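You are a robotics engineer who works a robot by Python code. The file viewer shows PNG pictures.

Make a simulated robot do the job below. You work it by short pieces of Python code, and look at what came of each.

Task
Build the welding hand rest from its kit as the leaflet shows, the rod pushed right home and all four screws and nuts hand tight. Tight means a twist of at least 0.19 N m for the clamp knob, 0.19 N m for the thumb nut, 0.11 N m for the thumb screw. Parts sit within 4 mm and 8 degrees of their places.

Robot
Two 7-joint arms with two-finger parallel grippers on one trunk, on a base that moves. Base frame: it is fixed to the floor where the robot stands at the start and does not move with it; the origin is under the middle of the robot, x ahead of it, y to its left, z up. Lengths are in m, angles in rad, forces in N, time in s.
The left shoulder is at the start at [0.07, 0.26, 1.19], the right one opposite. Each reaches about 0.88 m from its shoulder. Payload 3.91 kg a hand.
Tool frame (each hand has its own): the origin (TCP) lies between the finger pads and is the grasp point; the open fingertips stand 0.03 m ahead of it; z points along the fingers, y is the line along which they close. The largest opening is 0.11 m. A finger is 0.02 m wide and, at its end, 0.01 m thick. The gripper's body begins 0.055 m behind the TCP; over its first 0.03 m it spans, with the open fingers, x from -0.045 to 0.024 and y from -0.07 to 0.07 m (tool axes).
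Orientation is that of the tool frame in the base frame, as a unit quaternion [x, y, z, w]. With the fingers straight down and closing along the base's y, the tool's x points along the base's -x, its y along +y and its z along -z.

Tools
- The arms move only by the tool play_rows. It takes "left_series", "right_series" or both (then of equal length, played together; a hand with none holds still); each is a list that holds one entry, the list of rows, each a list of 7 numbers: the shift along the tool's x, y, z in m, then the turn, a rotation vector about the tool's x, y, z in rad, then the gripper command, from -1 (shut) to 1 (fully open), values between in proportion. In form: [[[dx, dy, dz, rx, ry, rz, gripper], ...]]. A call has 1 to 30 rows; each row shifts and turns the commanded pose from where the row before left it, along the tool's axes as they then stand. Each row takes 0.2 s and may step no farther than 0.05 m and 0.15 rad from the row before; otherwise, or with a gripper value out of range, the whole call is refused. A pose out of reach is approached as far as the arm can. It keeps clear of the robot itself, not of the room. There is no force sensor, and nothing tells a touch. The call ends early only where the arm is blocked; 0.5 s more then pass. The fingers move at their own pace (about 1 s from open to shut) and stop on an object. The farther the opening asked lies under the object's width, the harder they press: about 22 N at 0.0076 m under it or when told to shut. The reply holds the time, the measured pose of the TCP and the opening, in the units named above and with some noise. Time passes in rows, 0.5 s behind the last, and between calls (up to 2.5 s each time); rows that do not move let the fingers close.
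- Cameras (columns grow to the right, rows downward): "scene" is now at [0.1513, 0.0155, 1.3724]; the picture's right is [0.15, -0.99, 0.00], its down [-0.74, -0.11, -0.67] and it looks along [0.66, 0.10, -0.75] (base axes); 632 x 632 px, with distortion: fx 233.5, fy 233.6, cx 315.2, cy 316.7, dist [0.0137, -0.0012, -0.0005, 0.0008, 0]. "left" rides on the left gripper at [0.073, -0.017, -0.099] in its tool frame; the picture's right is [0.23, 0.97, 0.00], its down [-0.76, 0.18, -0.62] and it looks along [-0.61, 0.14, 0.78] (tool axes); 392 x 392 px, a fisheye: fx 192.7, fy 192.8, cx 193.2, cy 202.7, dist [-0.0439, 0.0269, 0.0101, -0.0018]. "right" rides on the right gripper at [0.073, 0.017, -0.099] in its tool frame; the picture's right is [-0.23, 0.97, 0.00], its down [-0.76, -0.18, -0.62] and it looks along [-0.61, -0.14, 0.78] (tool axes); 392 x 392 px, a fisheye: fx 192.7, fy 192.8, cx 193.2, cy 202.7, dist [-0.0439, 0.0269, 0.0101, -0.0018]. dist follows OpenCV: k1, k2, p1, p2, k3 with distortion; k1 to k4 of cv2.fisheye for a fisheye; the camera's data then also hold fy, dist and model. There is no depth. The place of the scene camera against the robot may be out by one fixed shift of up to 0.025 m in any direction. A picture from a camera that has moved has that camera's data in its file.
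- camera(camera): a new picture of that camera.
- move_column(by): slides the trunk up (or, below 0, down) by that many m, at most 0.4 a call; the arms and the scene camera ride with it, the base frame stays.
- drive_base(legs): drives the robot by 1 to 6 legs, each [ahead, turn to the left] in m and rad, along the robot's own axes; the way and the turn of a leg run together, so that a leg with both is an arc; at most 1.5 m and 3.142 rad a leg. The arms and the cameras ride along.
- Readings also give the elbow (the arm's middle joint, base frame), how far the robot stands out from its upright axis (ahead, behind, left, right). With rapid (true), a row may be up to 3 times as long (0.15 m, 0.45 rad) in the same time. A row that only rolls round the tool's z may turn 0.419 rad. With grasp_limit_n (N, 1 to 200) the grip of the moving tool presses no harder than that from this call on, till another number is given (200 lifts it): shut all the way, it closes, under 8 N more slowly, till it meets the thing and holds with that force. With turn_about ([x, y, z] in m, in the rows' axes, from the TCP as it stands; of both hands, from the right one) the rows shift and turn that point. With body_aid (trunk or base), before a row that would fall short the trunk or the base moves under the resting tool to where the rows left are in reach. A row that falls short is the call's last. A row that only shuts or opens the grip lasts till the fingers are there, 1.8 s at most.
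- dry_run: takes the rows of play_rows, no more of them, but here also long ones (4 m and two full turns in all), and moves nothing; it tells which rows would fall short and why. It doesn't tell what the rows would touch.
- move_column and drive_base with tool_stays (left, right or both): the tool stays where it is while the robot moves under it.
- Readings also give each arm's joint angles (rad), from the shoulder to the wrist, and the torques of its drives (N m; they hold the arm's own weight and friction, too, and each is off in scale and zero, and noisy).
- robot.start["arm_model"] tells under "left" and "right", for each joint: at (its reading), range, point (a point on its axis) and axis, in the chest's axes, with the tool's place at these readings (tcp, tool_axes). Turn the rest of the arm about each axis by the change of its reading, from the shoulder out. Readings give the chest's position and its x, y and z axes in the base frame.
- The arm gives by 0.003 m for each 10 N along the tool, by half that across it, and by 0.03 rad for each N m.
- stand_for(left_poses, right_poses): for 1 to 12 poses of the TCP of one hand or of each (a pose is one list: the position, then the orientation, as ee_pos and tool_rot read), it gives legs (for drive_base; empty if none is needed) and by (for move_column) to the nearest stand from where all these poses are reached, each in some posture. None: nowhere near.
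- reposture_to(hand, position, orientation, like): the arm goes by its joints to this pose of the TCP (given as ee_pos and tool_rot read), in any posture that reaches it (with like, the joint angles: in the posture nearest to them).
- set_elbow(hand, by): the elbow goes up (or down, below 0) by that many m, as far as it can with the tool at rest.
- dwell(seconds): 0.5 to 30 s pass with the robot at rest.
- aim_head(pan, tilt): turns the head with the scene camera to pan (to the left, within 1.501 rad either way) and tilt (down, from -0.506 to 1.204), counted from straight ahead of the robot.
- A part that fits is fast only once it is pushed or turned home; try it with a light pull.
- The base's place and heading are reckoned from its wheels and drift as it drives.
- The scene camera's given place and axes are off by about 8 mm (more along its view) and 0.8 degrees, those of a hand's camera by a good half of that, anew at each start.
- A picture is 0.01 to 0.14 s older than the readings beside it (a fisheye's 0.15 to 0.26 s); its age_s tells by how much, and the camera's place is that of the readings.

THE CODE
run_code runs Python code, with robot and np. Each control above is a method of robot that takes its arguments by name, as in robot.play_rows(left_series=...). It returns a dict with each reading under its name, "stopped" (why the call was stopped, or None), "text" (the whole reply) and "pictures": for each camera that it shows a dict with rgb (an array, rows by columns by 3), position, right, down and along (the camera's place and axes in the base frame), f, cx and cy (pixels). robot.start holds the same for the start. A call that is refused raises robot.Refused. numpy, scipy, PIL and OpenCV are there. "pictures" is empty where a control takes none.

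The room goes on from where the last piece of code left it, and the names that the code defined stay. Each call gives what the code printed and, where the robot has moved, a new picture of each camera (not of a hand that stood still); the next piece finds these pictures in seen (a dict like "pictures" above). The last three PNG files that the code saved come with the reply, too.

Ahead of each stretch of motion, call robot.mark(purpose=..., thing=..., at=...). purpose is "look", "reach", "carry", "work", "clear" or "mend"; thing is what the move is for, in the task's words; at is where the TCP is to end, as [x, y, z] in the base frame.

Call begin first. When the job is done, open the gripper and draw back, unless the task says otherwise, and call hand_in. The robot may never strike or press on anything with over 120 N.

Request:
begin()

```text
The code runs in /workdir/runs/start0.
clock: 0.0
left_ee_pos: [0.4901, 0.4236, 1.1256]
left_tool_rot: [0.0, 1.0, 0.0, -0.001]
left_finger_gap: 0.1101
left_joint angles: [-0.51, 2.508, 0.391, 1.785, -1.03, 0.686, 2.417]
left_joint torques: [18.16, 7.03, 8.0, -4.99, 0.0, 0.1, -0.01]
left_elbow: [0.2467, 0.4738, 1.4502]
right_ee_pos: [0.3148, -0.0248, 1.1667]
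right_tool_rot: [0.001, 1.0, 0.0, 0.0]
right_finger_gap: 0.1099
right_joint angles: [2.203, 0.096, -1.314, 2.145, -1.44, 0.688, -2.532]
right_joint torques: [16.69, 3.9, 5.64, -3.61, -0.04, 0.13, -0.01]
right_elbow: [0.3722, -0.2689, 1.4186]
trunk travel left (down, up): [-0.7, 0.24]
robot x, y, heading: [0.001, 0.0014, -0.003]
stands out: [0.545, 0.284, 0.556, 0.343]
chest position: [-0.0008, 0.0002, 1.1892]
chest axes: [[1.0, 0.0, -0.0002], [0.0, 1.0, -0.0002], [0.0002, 0.0002, 1.0]]
head pan, tilt: [0.15, 0.843]
at 0 s; pictures: scene, right, left
```

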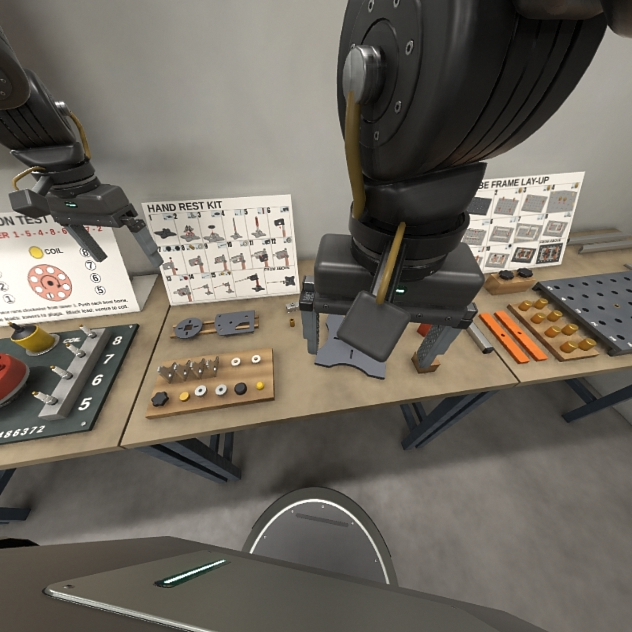

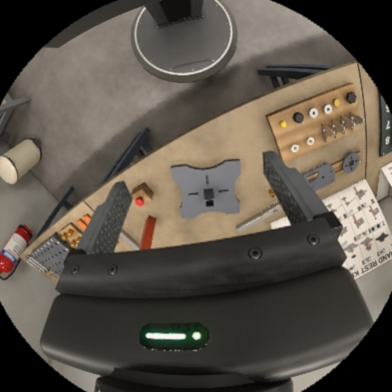

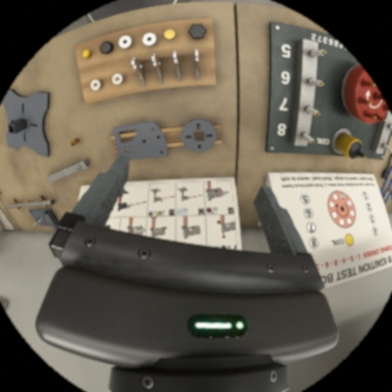

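```python
import numpy as np, cv2, time
from PIL import Image
print(robot.start.keys())
p=robot.start['pictures']
for k,v in p.items():
    print(k,{a:(b if a!='rgb' else b.shape) for a,b in v.items()})
print(robot.start['arm_model'])
def crop(img,x0,y0,x1,y1,s,name,rot=0):
    c=img[y0:y1,x0:x1]
    c=cv2.resize(c,None,fx=s,fy=s,interpolation=cv2.INTER_CUBIC)
    if rot: c=np.rot90(c,rot)
    Image.fromarray(np.ascontiguousarray(c)).save(name)
crop(p['scene']['rgb'],130,185,310,315,6,'a.png')
crop(p['scene']['rgb'],130,280,530,430,3,'b.png')
print([m for m in dir(robot) if not m.startswith('_')])
```

```text
dict_keys(['stopped', 'text', 'clock', 'left_ee_pos', 'left_tool_rot', 'left_finger_gap', 'left_joint angles', 'left_joint torques', 'left_elbow', 'right_ee_pos', 'right_tool_rot', 'right_finger_gap', 'right_joint angles', 'right_joint torques', 'right_elbow', 'trunk travel left (down, up)', 'robot x, y, heading', 'stands out', 'chest position', 'chest axes', 'head pan, tilt', 'pictures', 'arm_model'])
scene {'position': array([0.1513, 0.0155, 1.3724]), 'right': array([ 1.495e-01, -9.888e-01,  1.000e-04]), 'down': array([-0.7378, -0.1117, -0.6657]), 'along': array([ 0.6582,  0.0994, -0.7462]), 'f': 233.5, 'cx': 315.2, 'cy': 316.7, 'fy': 233.6, 'dist': array([ 0.0137, -0.0012, -0.0005,  0.0008,  0.    ]), 'model': 'radial', 'age_s': 0.041, 'rgb': (632, 632, 3)}
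right {'position': array([ 0.244 , -0.0069,  1.2654]), 'right': array([0.2283, 0.9736, 0.0023]), 'down': array([ 0.7618, -0.18  ,  0.6224]), 'along': array([ 0.6063, -0.1404, -0.7827]), 'f': 192.7, 'cx': 193.2, 'cy': 202.7, 'fy': 192.8, 'dist': array([-0.0439,  0.0269,  0.0101, -0.0018]), 'model': 'fisheye', 'age_s': 0.238, 'rgb': (392, 392, 3)}
left {'position': array([0.4155, 0.408 , 1.2246]), 'right': array([-2.273e-01,  9.738e-01, -9.000e-04]), 'down': array([0.7614, 0.1783, 0.6234]), 'along': array([ 0.6072,  0.141 , -0.7819]), 'f': 192.7, 'cx': 193.2, 'cy': 202.7, 'fy': 192.8, 'dist': array([-0.0439,  0.0269,  0.0101, -0.0018]), 'model': 'fisheye', 'age_s': 0.183, 'rgb': (392, 392, 3)}
{'left': {'at': [-0.50964, 2.50821, 0.39078, 1.78565, -1.03009, 0.68591, 2.41746], 'range': [[-1.15192, 2.96706], [-0.40143, 2.56563], [-2.56563, 2.56563], [0.03491, 2.51327], [-1.46608, 1.46608], [-2.00713, 2.00713], [-3.00197, 3.00197]], 'point': [[0.0698, 0.1876, 0.0001], [0.0698, 0.26, 0.0001], [0.1144, 0.3271, 0.08], [0.247, 0.4743, 0.2586], [0.4535, 0.3913, 0.1858], [0.4903, 0.4239, 0.1258], [0.4903, 0.4239, 0.0708]], 'axis': [[0.0, -1.0, -0.0002], [0.873, 0.0001, -0.4877], [-0.3931, -0.5917, -0.7038], [0.0657, 0.7454, -0.6633], [-0.5797, -0.5126, -0.6334], [-0.6625, 0.7491, 0.0001], [-0.0001, -0.0001, 1.0]], 'slides': [False, False, False, False, False, False, False], 'tcp': [0.4903, 0.4239, -0.0642], 'tool_axes': [[-1.0, 0.0, -0.0001], [0.0, 1.0, 0.0001], [0.0001, 0.0001, -1.0]]}, 'right': {'at': [2.2033, 0.09634, -1.31353, 2.14414, -1.44007, 0.68818, -2.53177], 'range': [[-1.15192, 2.96706], [-0.40143, 2.56563], [-2.56563, 2.56563], [0.03491, 2.51327], [-1.46608, 1.46608], [-2.00713, 2.00713], [-3.00197, 3.00197]], 'point': [[0.0698, -0.188, 0.0001], [0.0698, -0.2603, 0.0],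 [0.1609, -0.2713, 0.0669], [0.3712, -0.2669, 0.2308], [0.2751, -0.0535, 0.2272], [0.3155, -0.0253, 0.1674], [0.3156, -0.0253, 0.1124]], 'axis': [[0.0, -1.0, -0.0002], [0.5914, 0.0001, -0.8064], [0.8027, -0.0963, 0.5886], [-0.5916, -0.2534, 0.7654], [0.6334, 0.4413, 0.6357], [-0.5717, 0.8205, 0.0], [0.0005, 0.0004, -1.0]], 'slides': [False, False, False, False, False, False, False], 'tcp': [0.3156, -0.0252, -0.0226], 'tool_axes': [[-1.0, 0.0012, -0.0005], [0.0012, 1.0, 0.0004], [0.0005, 0.0004, -1.0]]}}
['Refused', 'start']
at 0 s; pictures: a.png, b.png
```

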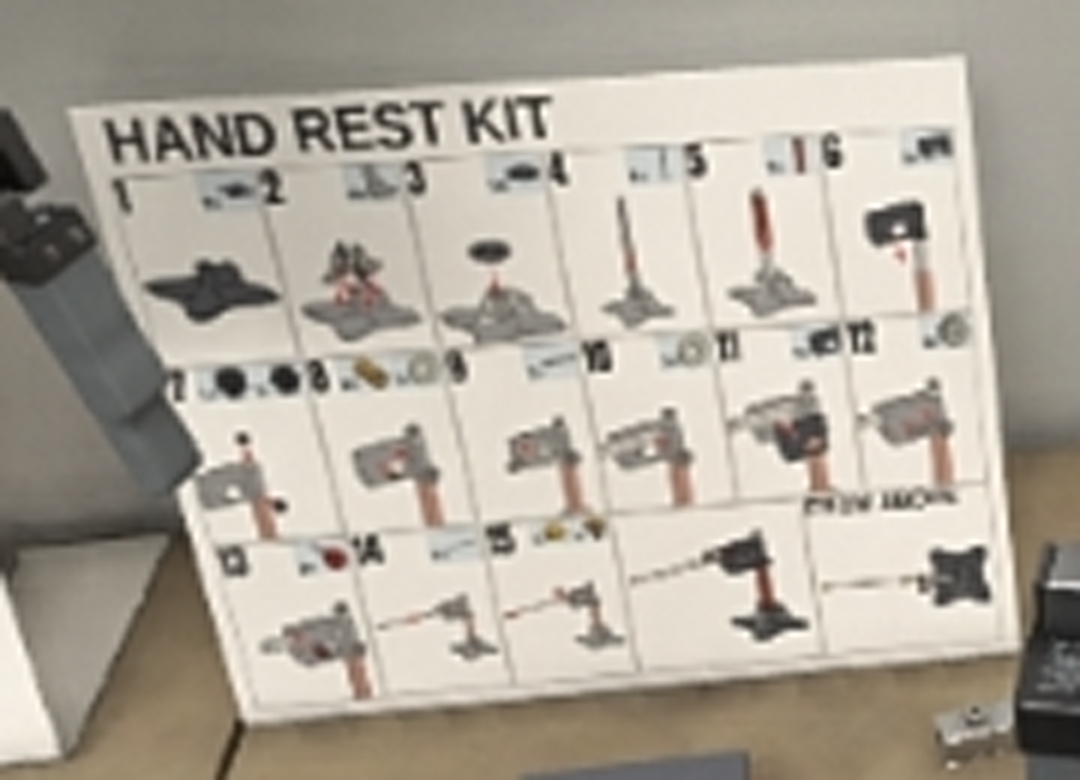

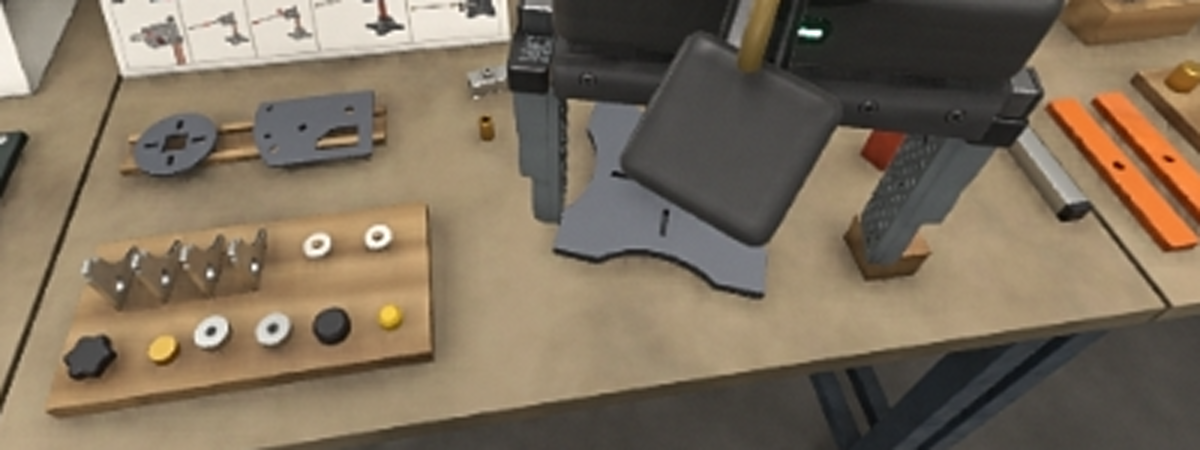

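```python
crop(p['right']['rgb'],20,60,392,320,4,'a.png',2)
crop(p['left']['rgb'],0,0,280,260,4,'b.png',2)
print(robot.start['text'])
```

```text
clock: 0.0
left_ee_pos: [0.4901, 0.4236, 1.1256]
left_tool_rot: [0.0, 1.0, 0.0, -0.001]
left_finger_gap: 0.1101
left_joint angles: [-0.51, 2.508, 0.391, 1.785, -1.03, 0.686, 2.417]
left_joint torques: [18.16, 7.03, 8.0, -4.99, 0.0, 0.1, -0.01]
left_elbow: [0.2467, 0.4738, 1.4502]
right_ee_pos: [0.3148, -0.0248, 1.1667]
right_tool_rot: [0.001, 1.0, 0.0, 0.0]
right_finger_gap: 0.1099
right_joint angles: [2.203, 0.096, -1.314, 2.145, -1.44, 0.688, -2.532]
right_joint torques: [16.69, 3.9, 5.64, -3.61, -0.04, 0.13, -0.01]
right_elbow: [0.3722, -0.2689, 1.4186]
trunk travel left (down, up): [-0.7, 0.24]
robot x, y, heading: [0.001, 0.0014, -0.003]
stands out: [0.545, 0.284, 0.556, 0.343]
chest position: [-0.0008, 0.0002, 1.1892]
chest axes: [[1.0, 0.0, -0.0002], [0.0, 1.0, -0.0002], [0.0002, 0.0002, 1.0]]
head pan, tilt: [0.15, 0.843]
at 0 s; pictures: a.png, b.png
```

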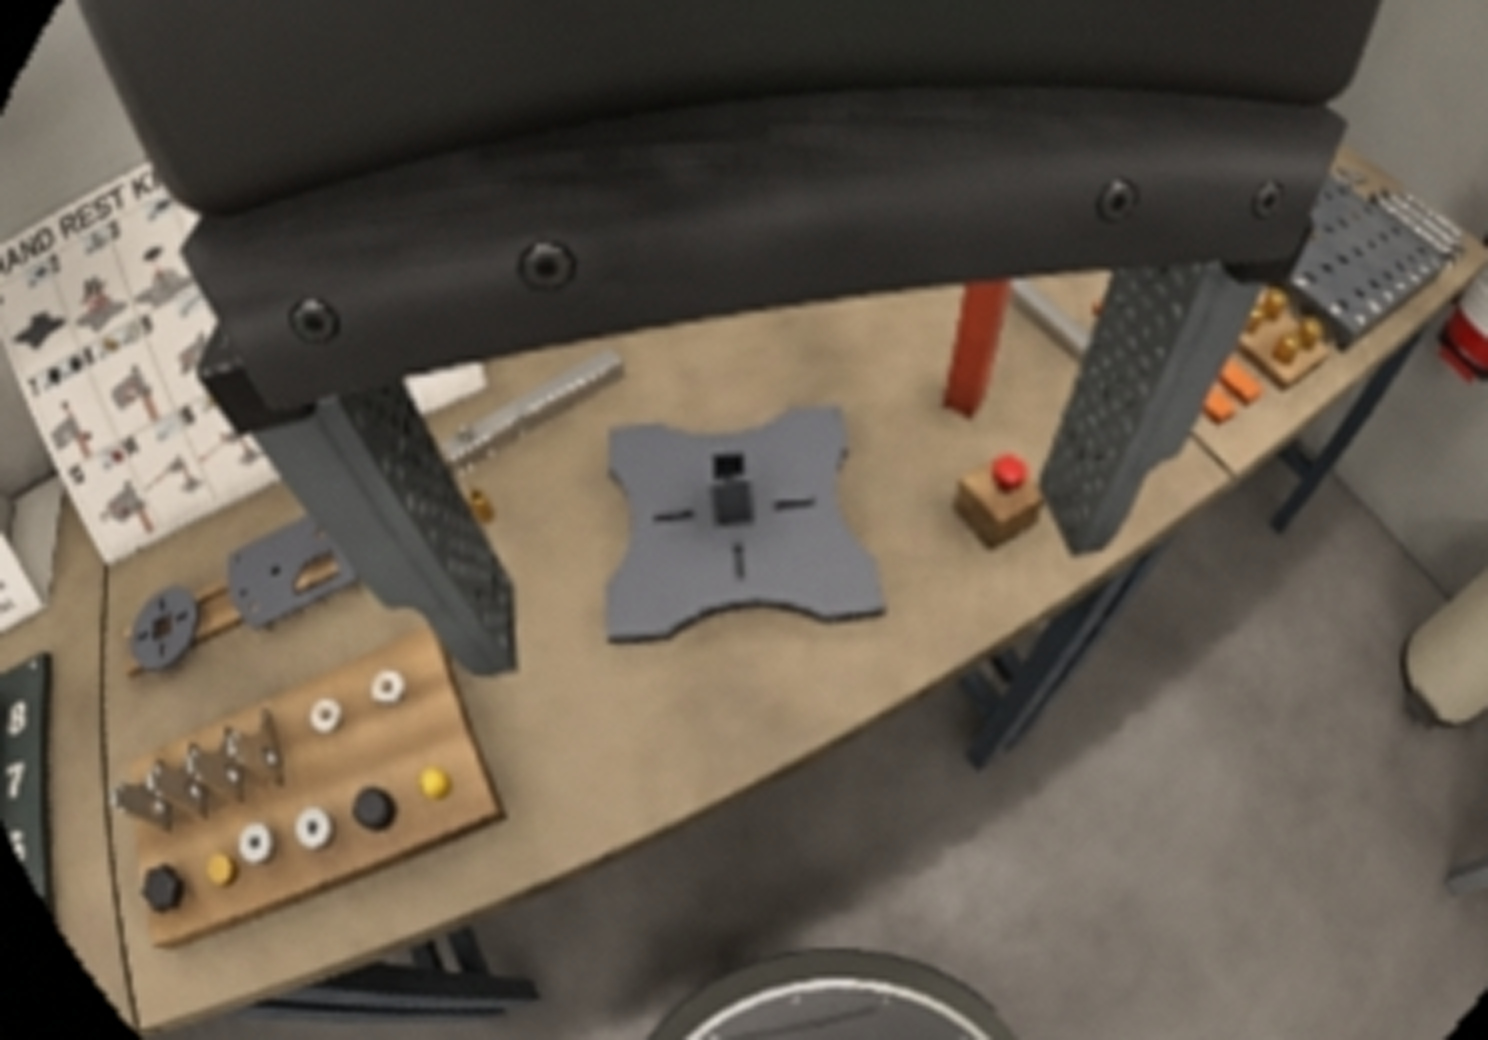

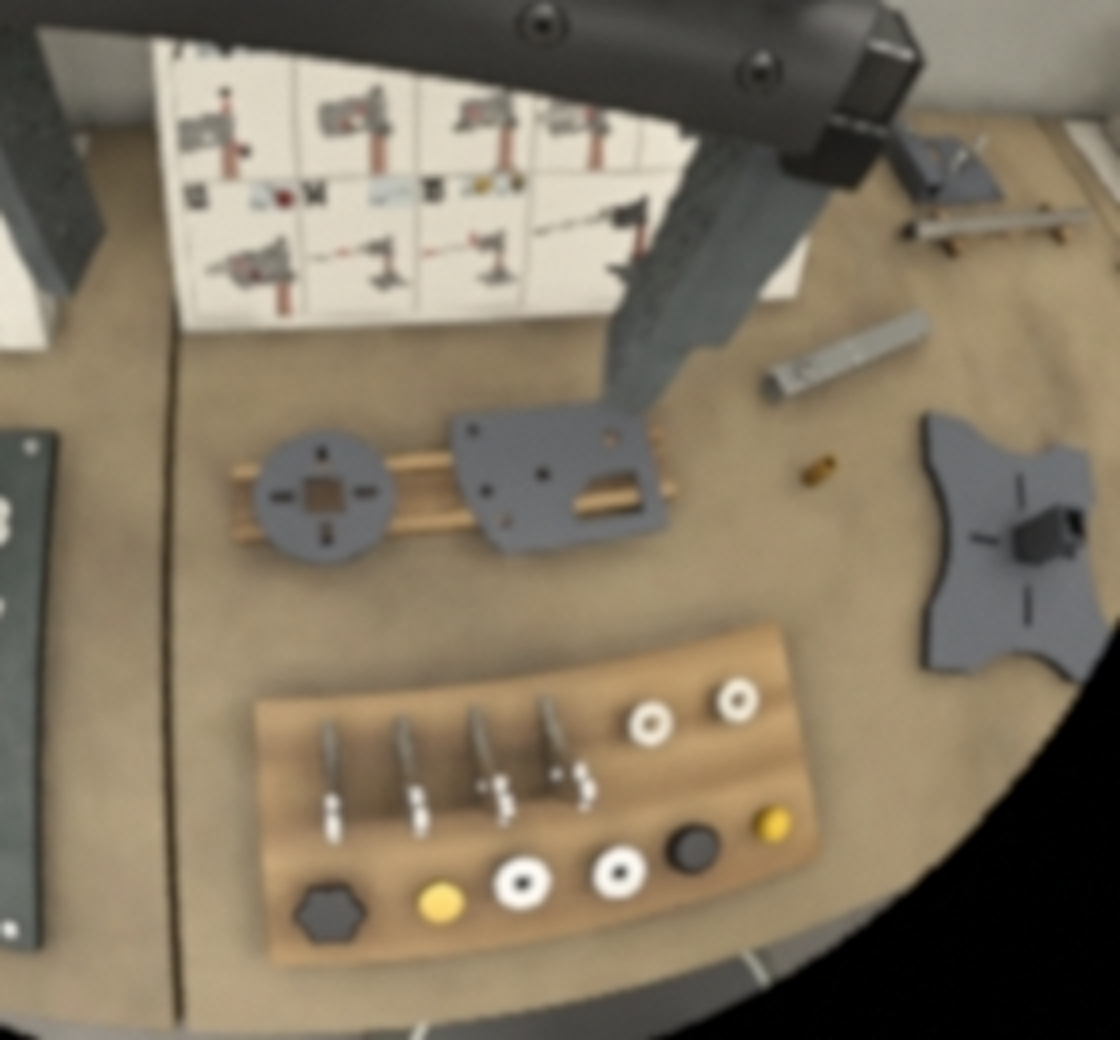

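```python
lib = r'''
import numpy as np, cv2, time, pickle, os
from PIL import Image
from scipy.spatial.transform import Rotation as Rot
from scipy.optimize import least_squares
np.set_printoptions(precision=4,suppress=True,linewidth=160)
def unit(v):
    v=np.array(v,float); return v/np.linalg.norm(v)
def camR(c):
    R=np.stack([c['right'],c['down'],c['along']],1).astype(float)
    u,s,vt=np.linalg.svd(R); return u@vt
def projc(c,Pc):
    Pc=np.atleast_2d(Pc); d=c['dist']
    if c['model']=='fisheye':
        r=np.hypot(Pc[:,0],Pc[:,1]); th=np.arctan2(r,Pc[:,2])
        td=th*(1+d[0]*th**2+d[1]*th**4+d[2]*th**6+d[3]*th**8)
        s=td/np.maximum(r,1e-12); x=Pc[:,0]*s; y=Pc[:,1]*s
    else:
        a=Pc[:,0]/Pc[:,2]; b=Pc[:,1]/Pc[:,2]; r2=a*a+b*b
        k=1+d[0]*r2+d[1]*r2**2+d[4]*r2**3
        x=a*k+2*d[2]*a*b+d[3]*(r2+2*a*a); y=b*k+d[2]*(r2+2*b*b)+2*d[3]*a*b
    return np.stack([c['f']*x+c['cx'],c['fy']*y+c['cy']],1)
def proj(c,P):
    P=np.array(P,float); one=P.ndim==1
    uv=projc(c,(np.atleast_2d(P)-c['position'])@camR(c))
    return uv[0] if one else uv
def rayc(c,uv):
    uv=np.atleast_2d(np.array(uv,float)); d=c['dist']
    x=(uv[:,0]-c['cx'])/c['f']; y=(uv[:,1]-c['cy'])/c['fy']
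    if c['model']=='fisheye':
        td=np.hypot(x,y); th=td.copy()
        for i in range(12):
            f=th*(1+d[0]*th**2+d[1]*th**4+d[2]*th**6+d[3]*th**8)-td
            fp=1+3*d[0]*th**2+5*d[1]*th**4+7*d[2]*th**6+9*d[3]*th**8
            th-=f/fp
        s=np.sin(th)/np.maximum(td,1e-12)
        v=np.stack([x*s,y*s,np.cos(th)],1)
    else:
        a=x.copy(); b=y.copy()
        for i in range(15):
            r2=a*a+b*b; k=1+d[0]*r2+d[1]*r2**2+d[4]*r2**3
            a,b=(x-2*d[2]*a*b-d[3]*(r2+2*a*a))/k,(y-d[2]*(r2+2*b*b)-2*d[3]*a*b)/k
        v=np.stack([a,b,np.ones_like(a)],1); v/=np.linalg.norm(v,axis=1)[:,None]
    return v
def ray(c,uv):
    one=np.array(uv).ndim==1
    v=rayc(c,uv)@camR(c).T
    return v[0] if one else v
def onplane(c,uv,p0,n):
    v=ray(c,uv); n=np.array(n,float)
    t=((np.array(p0,float)-c['position'])@n)/(v@n)
    return c['position']+(v*t if v.ndim==1 else v*t[:,None])
def onz(c,uv,z): return onplane(c,uv,[0,0,z],[0,0,1])
def tri(*obs):
    A=np.zeros((3,3)); b=np.zeros(3)
    for c,uv in obs:
        v=ray(c,uv); M=np.eye(3)-np.outer(v,v); A+=M; b+=M@c['position']
    P=np.linalg.solve(A,b)
    return P,np.array([np.linalg.norm(proj(c,P)-np.array(uv)) for c,uv in obs])
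def save(img,name): Image.fromarray(np.ascontiguousarray(np.clip(img,0,255).astype(np.uint8))).save(name)
def zoom(c,x0,y0,x1,y1,s,name=None,ticks=10,pts=None,lines=None,gamma=1.0):
    img=c['rgb'] if isinstance(c,dict) else c
    M=np.array([[s,0,(-x0)*s],[0,s,(-y0)*s]],float)
    o=cv2.warpAffine(img.astype(np.float32),M,(int((x1-x0)*s),int((y1-y0)*s)),flags=cv2.INTER_CUBIC)
    o=np.clip(o,0,255)
    if gamma!=1: o=255*(o/255)**gamma
    o=np.ascontiguousarray(o.astype(np.uint8))
    if ticks:
        for x in range(int(np.ceil(x0/ticks)*ticks),int(x1),ticks):
            X=int((x-x0)*s); cv2.line(o,(X,0),(X,8),(0,255,255),1); cv2.putText(o,str(x),(X-12,20),0,0.4,(0,255,255),1)
        for y in range(int(np.ceil(y0/ticks)*ticks),int(y1),ticks):
            Y=int((y-y0)*s); cv2.line(o,(0,Y),(8,Y),(0,255,255),1); cv2.putText(o,str(y),(10,Y+4),0,0.4,(0,255,255),1)
    if pts is not None:
        for q in np.atleast_2d(pts):
            cv2.drawMarker(o,(int(round((q[0]-x0)*s)),int(round((q[1]-y0)*s))),(0,255,0),cv2.MARKER_CROSS,9,1)
    if lines is not None:
        for L in lines:
            L=np.array(L); q=np.round((L-[x0,y0])*s*16).astype(np.int32)
            cv2.polylines(o,[q],False,(0,255,0),1,cv2.LINE_AA,4)
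    if name: save(o,name)
    return o
def rect(c,o,ex,ey,w,h,res,name=None,gamma=1.0):
    """picture of a plane: origin o top left, ex to the right, ey down"""
    nx,ny=int(w/res),int(h/res)
    X,Y=np.meshgrid(np.arange(nx)*res,np.arange(ny)*res)
    P=np.array(o)+X.reshape(-1,1)*np.array(ex)+Y.reshape(-1,1)*np.array(ey)
    uv=proj(c,P).astype(np.float32)
    im=cv2.remap(c['rgb'].astype(np.float32),uv[:,0].reshape(ny,nx),uv[:,1].reshape(ny,nx),cv2.INTER_CUBIC)
    im=np.clip(im,0,255)
    if gamma!=1: im=255*(im/255)**gamma
    if name: save(im,name)
    return im
def top(c,z,x0,x1,y0,y1,res,name=None,step=0.02,gamma=1.0,pts=None,lines=None):
    im=np.ascontiguousarray(rect(c,[x1,y1,z],[0,-1,0],[-1,0,0],y1-y0,x1-x0,res,gamma=gamma).astype(np.uint8))
    for y in np.arange(np.ceil(y0/step)*step,y1,step):
        X=int(round((y1-y)/res)); cv2.line(im,(X,0),(X,8),(0,255,255),1); cv2.putText(im,'%.0f'%(y*1000),(X-12,20),0,0.4,(0,255,255),1)
    for x in np.arange(np.ceil(x0/step)*step,x1,step):
        Y=int(round((x1-x)/res)); cv2.line(im,(0,Y),(8,Y),(0,255,255),1); cv2.putText(im,'%.0f'%(x*1000),(10,Y+4),0,0.4,(0,255,255),1)
    if pts is not None:
        for q in np.atleast_2d(pts):
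            cv2.drawMarker(im,(int(round((y1-q[1])/res)),int(round((x1-q[0])/res))),(0,255,0),cv2.MARKER_CROSS,9,1)
    if lines is not None:
        for L in lines:
            L=np.array(L); q=np.round(np.stack([(y1-L[:,1])/res,(x1-L[:,0])/res],1)*16).astype(np.int32)
            cv2.polylines(im,[q],False,(0,255,0),1,cv2.LINE_AA,4)
    if name: save(im,name)
    return im
'''
open('lib.py','w').write(lib); exec(lib)
r=robot.camera(camera='scene')
print(r.keys()); print(r['text'])
r2=robot.camera(camera='scene')
print(r2['text'])
print(np.std(r['pictures']['scene']['rgb'].astype(float)-r2['pictures']['scene']['rgb']))
print(r['pictures']['scene']['position'],r2['pictures']['scene']['position'])
```

```text
dict_keys(['stopped', 'text', 'taken', 'pictures'])
taken
taken
1.0850217884336617
[0.1513 0.0155 1.3724] [0.1513 0.0155 1.3724]
at 0 s; pictures: none, as the robot has not moved
```

```python
lib2=r'''
SH={}
def shot(cam,n=6,name=None):
    ps=[robot.camera(camera=cam)['pictures'][cam] for i in range(n)]
    c=dict(ps[-1]); c['rgb']=np.mean([q['rgb'].astype(np.float32) for q in ps],0)
    for k in ('position','right','down','along'): c[k]=np.mean([q[k] for q in ps],0)
    c['cam']=cam; c['sd']=np.std([q['position'] for q in ps],0)
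    if name: SH[name]=c
    return c
'''
exec(lib2)
s0=shot('scene',10,'s0'); l0=shot('left',10,'l0'); r0=shot('right',10,'r0')
print(l0['sd'],r0['sd'],l0['position'],r0['position'])
zoom(s0,135,295,305,425,7,'a.png')
zoom(l0,60,10,230,170,6,'b.png')
zoom(r0,150,80,380,240,5,'c.png')
```

```text
[0. 0. 0.] [0. 0. 0.] [0.4155 0.408  1.2246] [ 0.244  -0.0069  1.2654]
at 0 s; pictures: a.png, b.png, c.png
```

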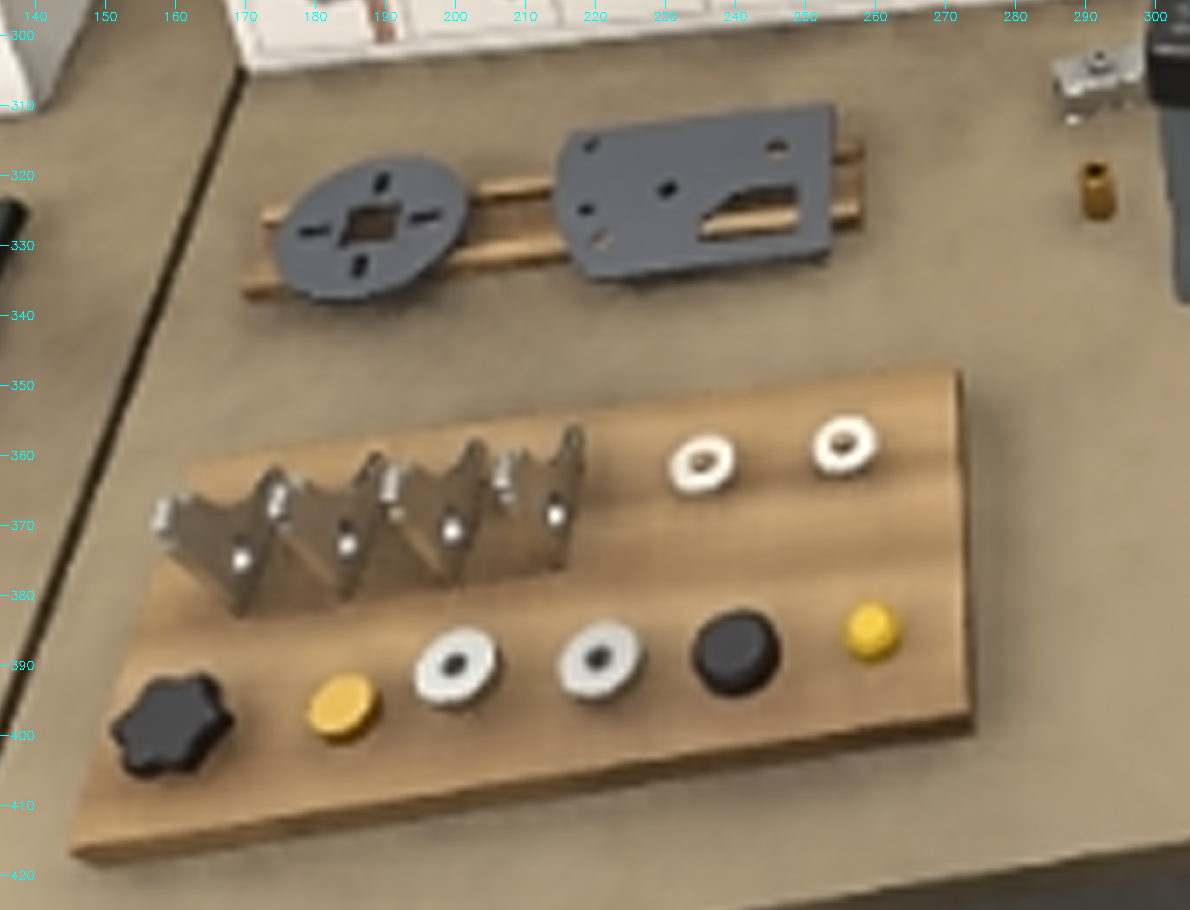

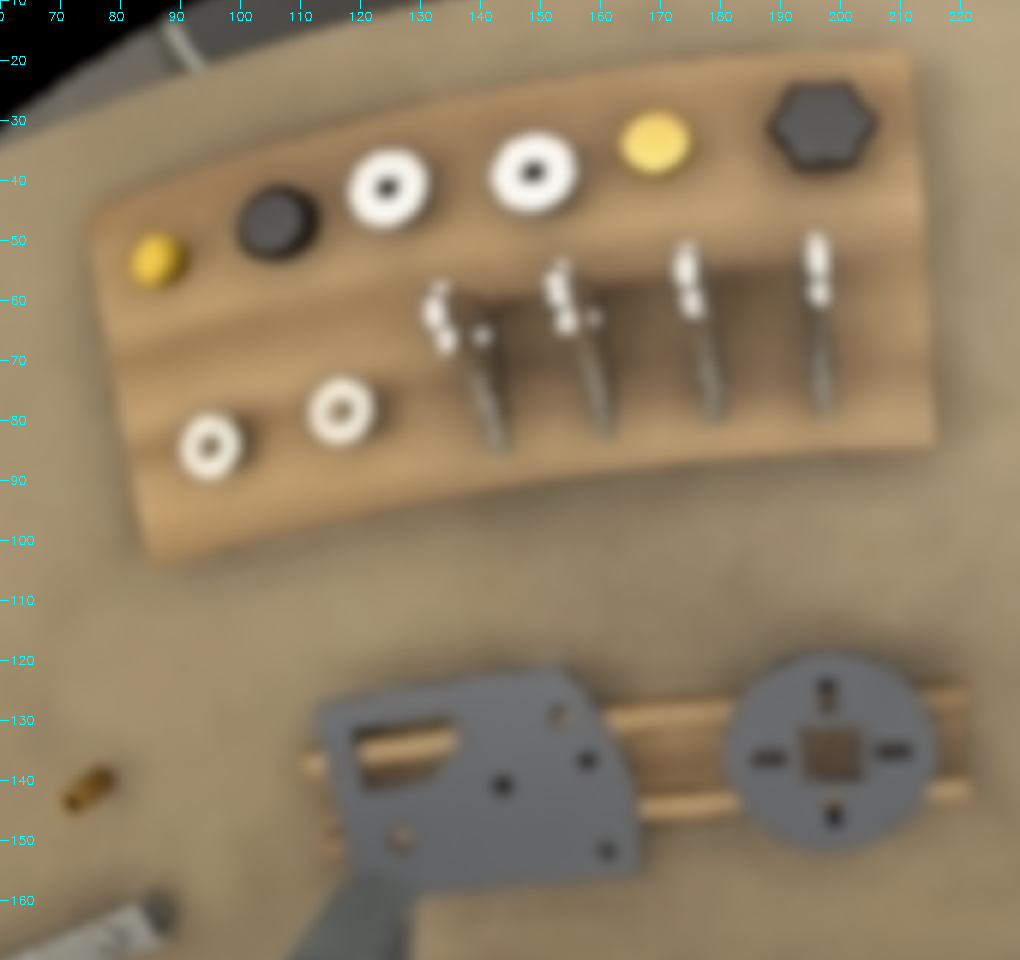

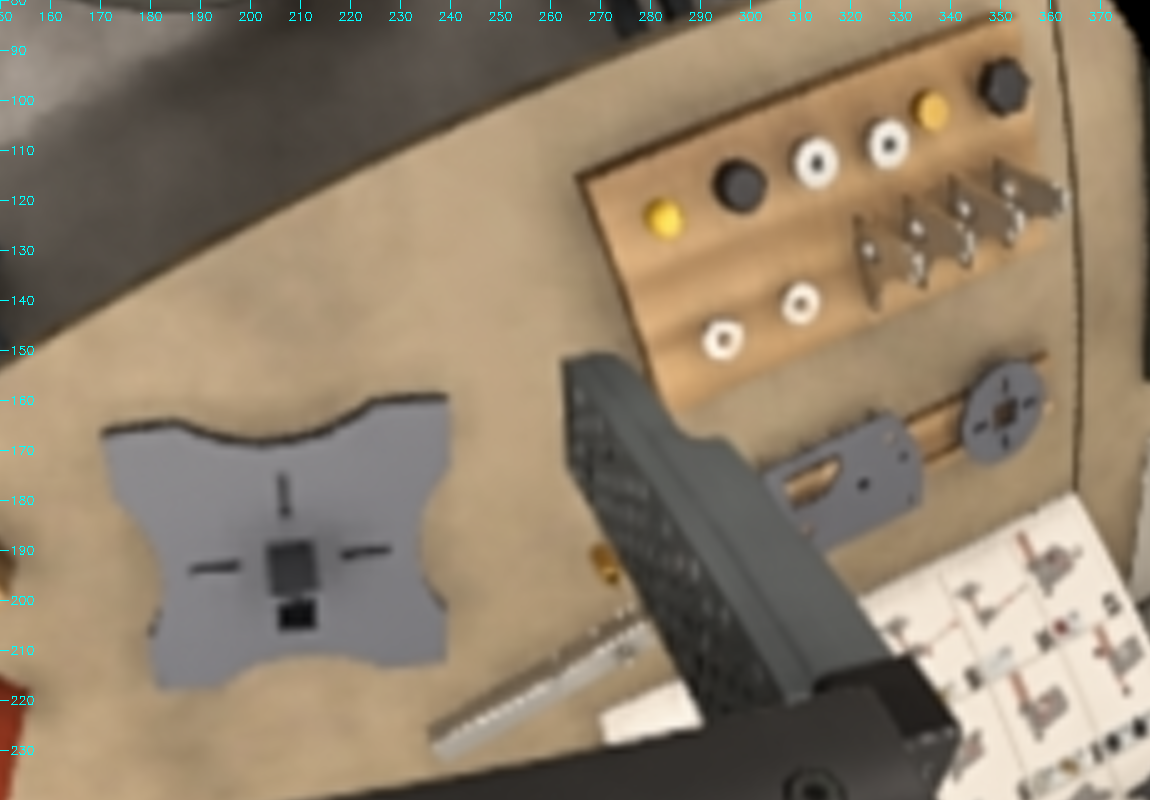

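```python
def Z(x0,y0,s,X,Y): return (x0+X/s,y0+Y/s)
S=lambda X,Y:Z(135,295,7,X,Y); L=lambda X,Y:Z(60,10,6,X,Y); Rr=lambda X,Y:Z(150,80,5,X,Y)
obs={'w1':(S(455,665),L(533,173),Rr(889,145)),'w2':(S(599,659),L(387,188),Rr(817,163)),
'n1':(S(702,462),L(341,411),Rr(801,303)),'n2':(S(844,443),L(210,446),Rr(723,339)),
'ph':(S(668,189),L(503,785),Rr(863,484)),'disc':(S(371,224),L(831,755),Rr(1004,413)),
'y1':(S(342,706),L(656,142),Rr(932,109))}
for k,(a,b,c) in obs.items():
    print(k,*tri((s0,a),(l0,b),(r0,c)),*tri((l0,b),(r0,c)))
print('leaf BL',tri((s0,S(247,73)),(r0,Rr(1075,493))))
zoom(s0,130,185,310,315,6,'a.png')
zoom(l0,0,130,300,280,4,'b.png')
```

```text
w1 [0.3534 0.3151 0.8455] [3.9657 3.2066 0.7913] [0.3566 0.3125 0.8465] [0.9519 0.6711]
w2 [0.362  0.2688 0.8453] [3.4998 3.0071 0.6543] [0.365  0.2664 0.846 ] [0.9942 0.73  ]
n1 [0.44   0.264  0.8425] [2.7095 2.4231 0.8445] [0.4425 0.2614 0.8418] [0.8317 0.6112]
n2 [0.4554 0.2152 0.8421] [2.2868 1.8438 0.8961] [0.4576 0.2129 0.8414] [0.5251 0.4066]
ph [0.5747 0.336  0.8285] [2.1913 1.6561 1.039 ] [0.5779 0.3337 0.826 ] [0.4801 0.3363]
disc [0.5377 0.4519 0.8294] [2.9507 2.5475 0.8483] [0.5411 0.4497 0.8275] [0.8749 0.5732]
y1 [0.3364 0.3494 0.8386] [3.9683 3.3305 0.5483] [0.3396 0.3467 0.8396] [1.1817 0.8224]
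leaf BL (array([0.659 , 0.617 , 0.7743]), array([0.9737, 0.8532]))
at 0 s; pictures: a.png, b.png
```

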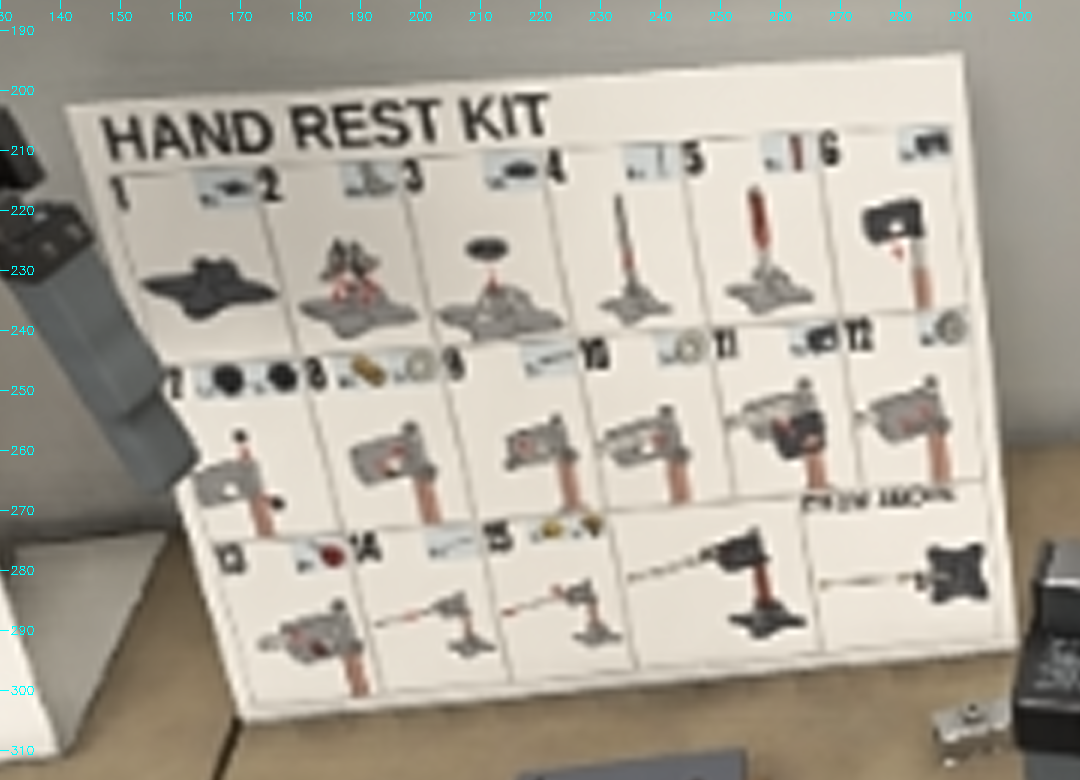

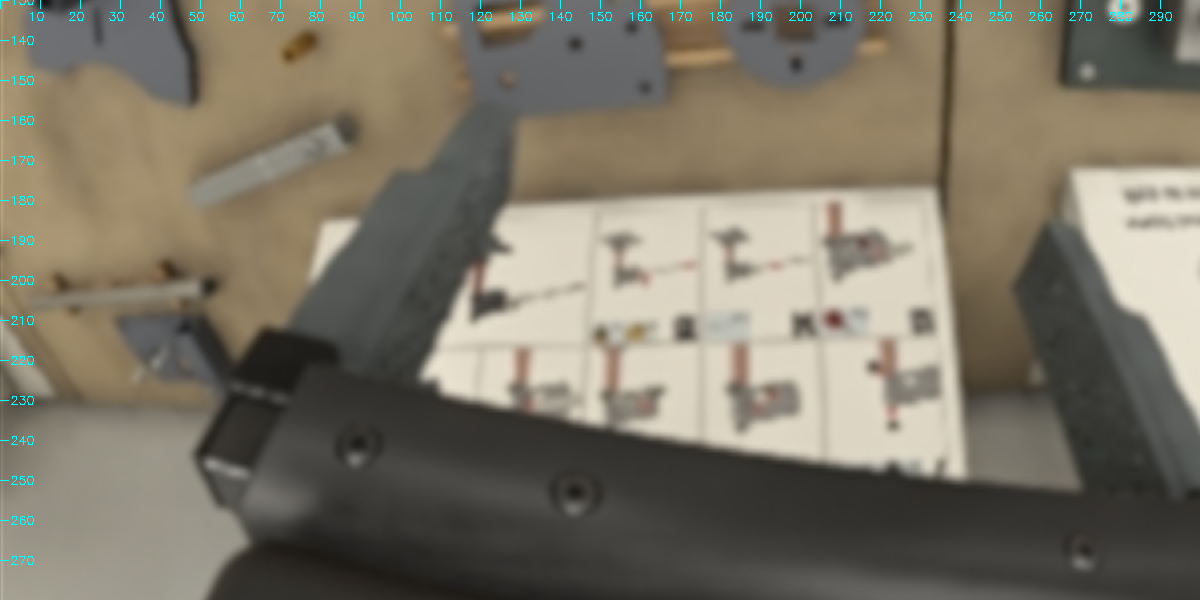

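```python
print(tri((s0,(170.3,305.4)),(l0,(235,176.5))), tri((r0,(365,178.6)),(l0,(235,176.5))))
print(tri((s0,(299.5,293.3)),(l0,(80.5,185.3))), tri((r0,(270,222.5)),(l0,(80.5,185.3))))
top(s0,0.80,0.2,1.0,-0.6,0.7,0.001,'a.png',step=0.05)
top(l0,0.80,0.2,1.0,-0.6,0.7,0.001,'b.png',step=0.05)
top(r0,0.80,0.2,1.0,-0.6,0.7,0.001,'c.png',step=0.05);
```

```text
(array([0.617 , 0.5625, 0.8258]), array([1.7248, 2.1415])) (array([0.6261, 0.5636, 0.8183]), array([0.0153, 0.0231]))
(array([0.7338, 0.1577, 0.8265]), array([0.5078, 0.6187])) (array([0.7402, 0.1527, 0.8183]), array([0.5657, 0.6864]))
at 0 s; pictures: a.png, b.png, c.png
```

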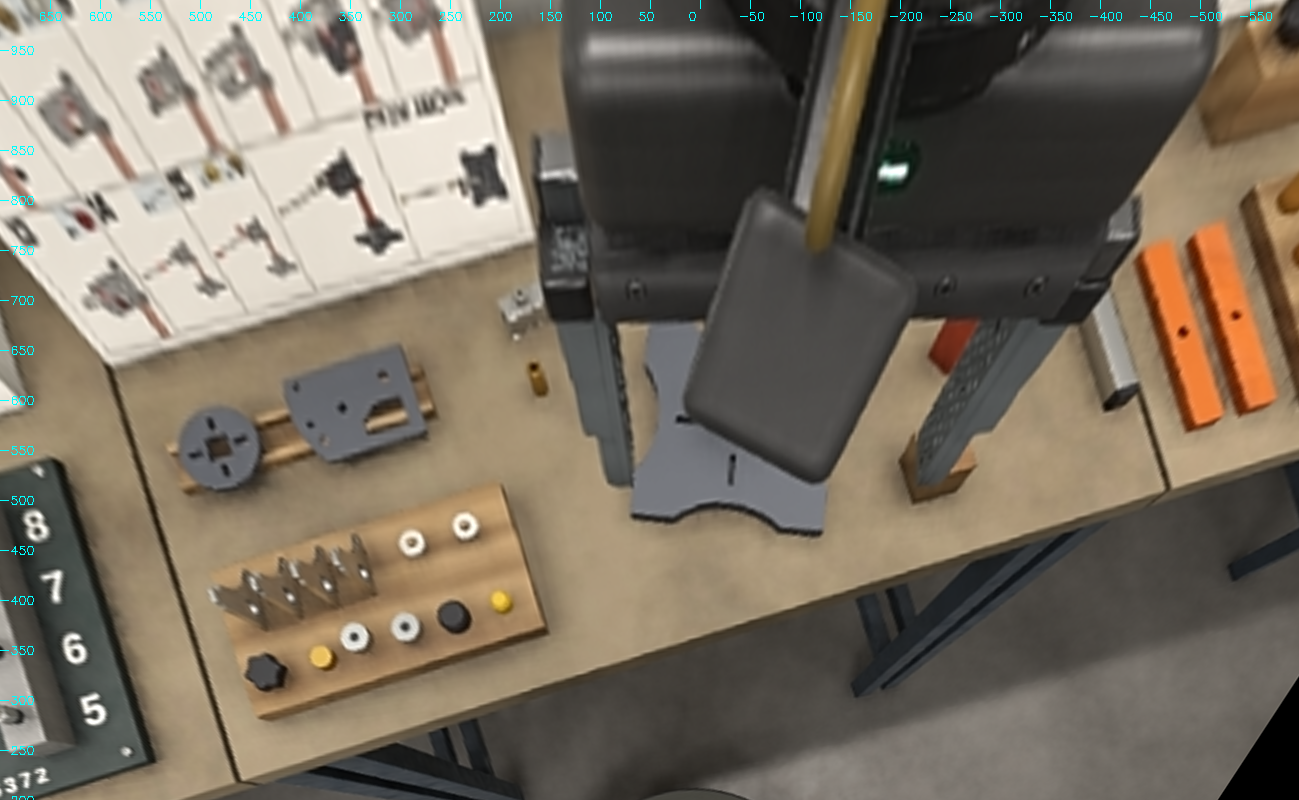

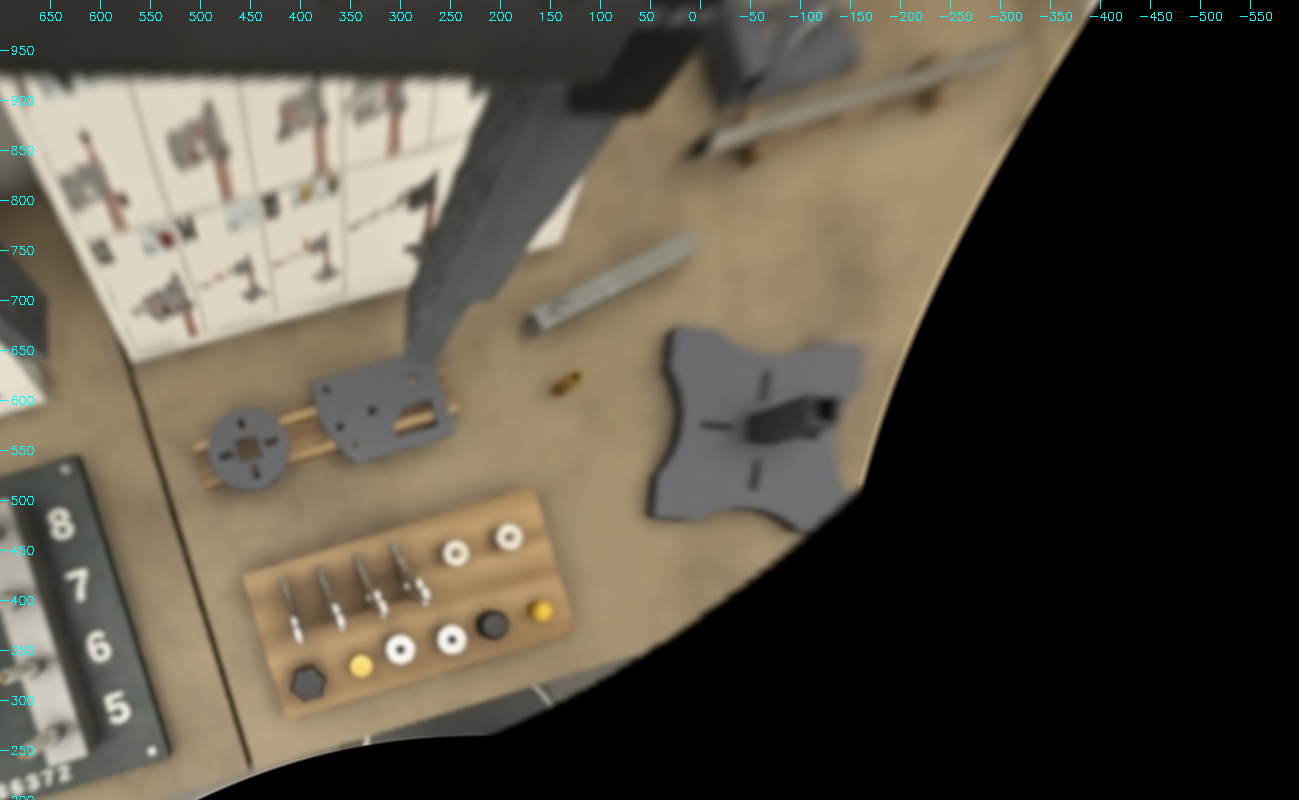

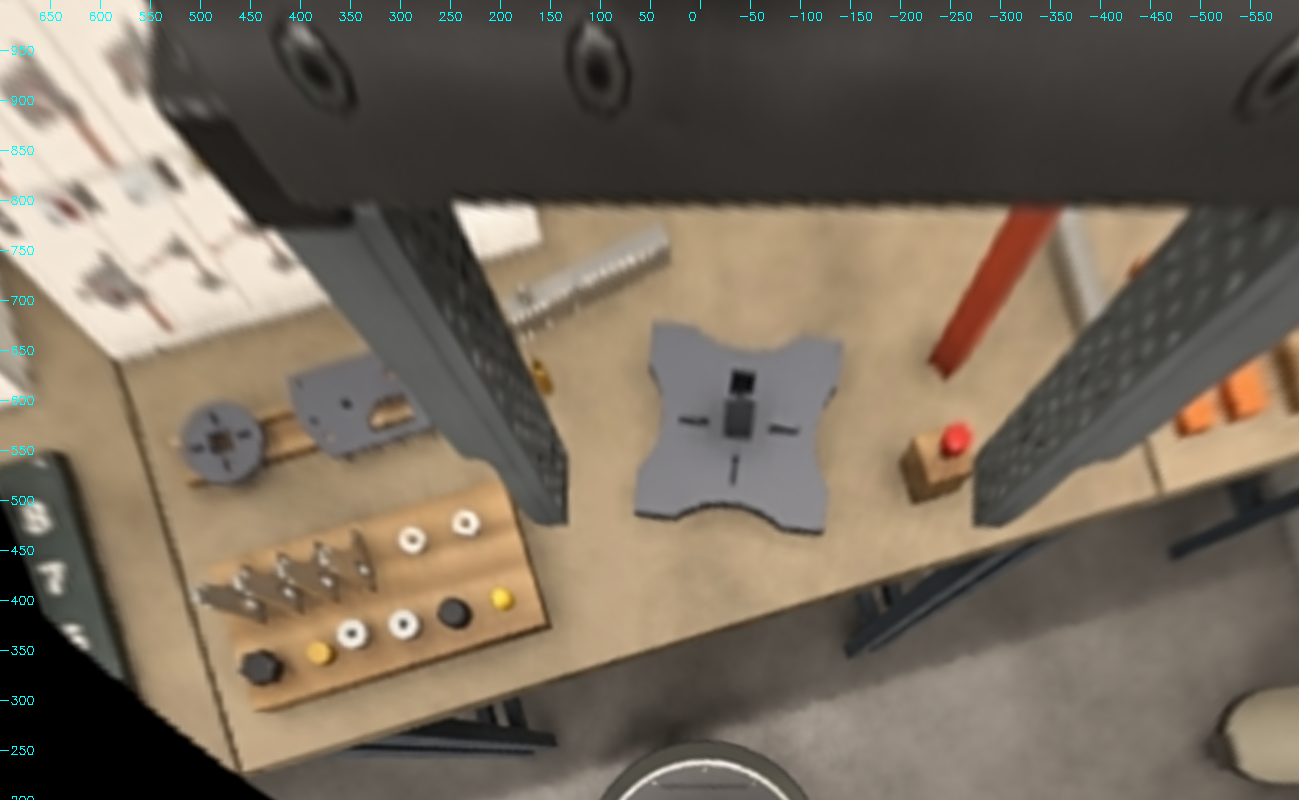

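```python
t=time.time(); l0=shot('left',40,'l0'); print(time.time()-t)
a=robot.camera(camera='left')['pictures']['left']['rgb'].astype(float); print(np.std((a-l0['rgb'])[60:200,60:300]))
a=robot.camera(camera='right')['pictures']['right']['rgb'].astype(float); print(np.std((a-r0['rgb'])[60:200,60:300]))
lib3=r'''
def sharp(c,sig,k=1e-3):
    img=c['rgb'].astype(np.float32); P=16
    im=np.pad(img,((P,P),(P,P),(0,0)),mode='reflect')
    fy=np.fft.fftfreq(im.shape[0])[:,None]; fx=np.fft.fftfreq(im.shape[1])[None]
    H=np.exp(-2*np.pi**2*sig**2*(fx**2+fy**2)); G=H/(H*H+k*(fx**2+fy**2)*16)
    o=np.real(np.fft.ifft2(np.fft.fft2(im,axes=(0,1))*G[...,None],axes=(0,1)))[P:-P,P:-P]
    d=dict(c); d['rgb']=o.astype(np.float32); return d
'''
exec(lib3)
ims=[zoom(sharp(l0,s,k),110,110,240,250,4) for s,k in ((0.8,1e-3),(1.0,1e-3),(1.2,1e-3))]
ims2=[zoom(sharp(l0,s,k),110,110,240,250,4) for s,k in ((0.8,1e-4),(1.0,1e-4),(1.2,1e-4))]
save(np.vstack([np.hstack(ims),np.hstack(ims2)]),'a.png')
```

```text
16.614744424819946
1.3724886910133218
1.1737084828677704
at 0 s; pictures: a.png
```

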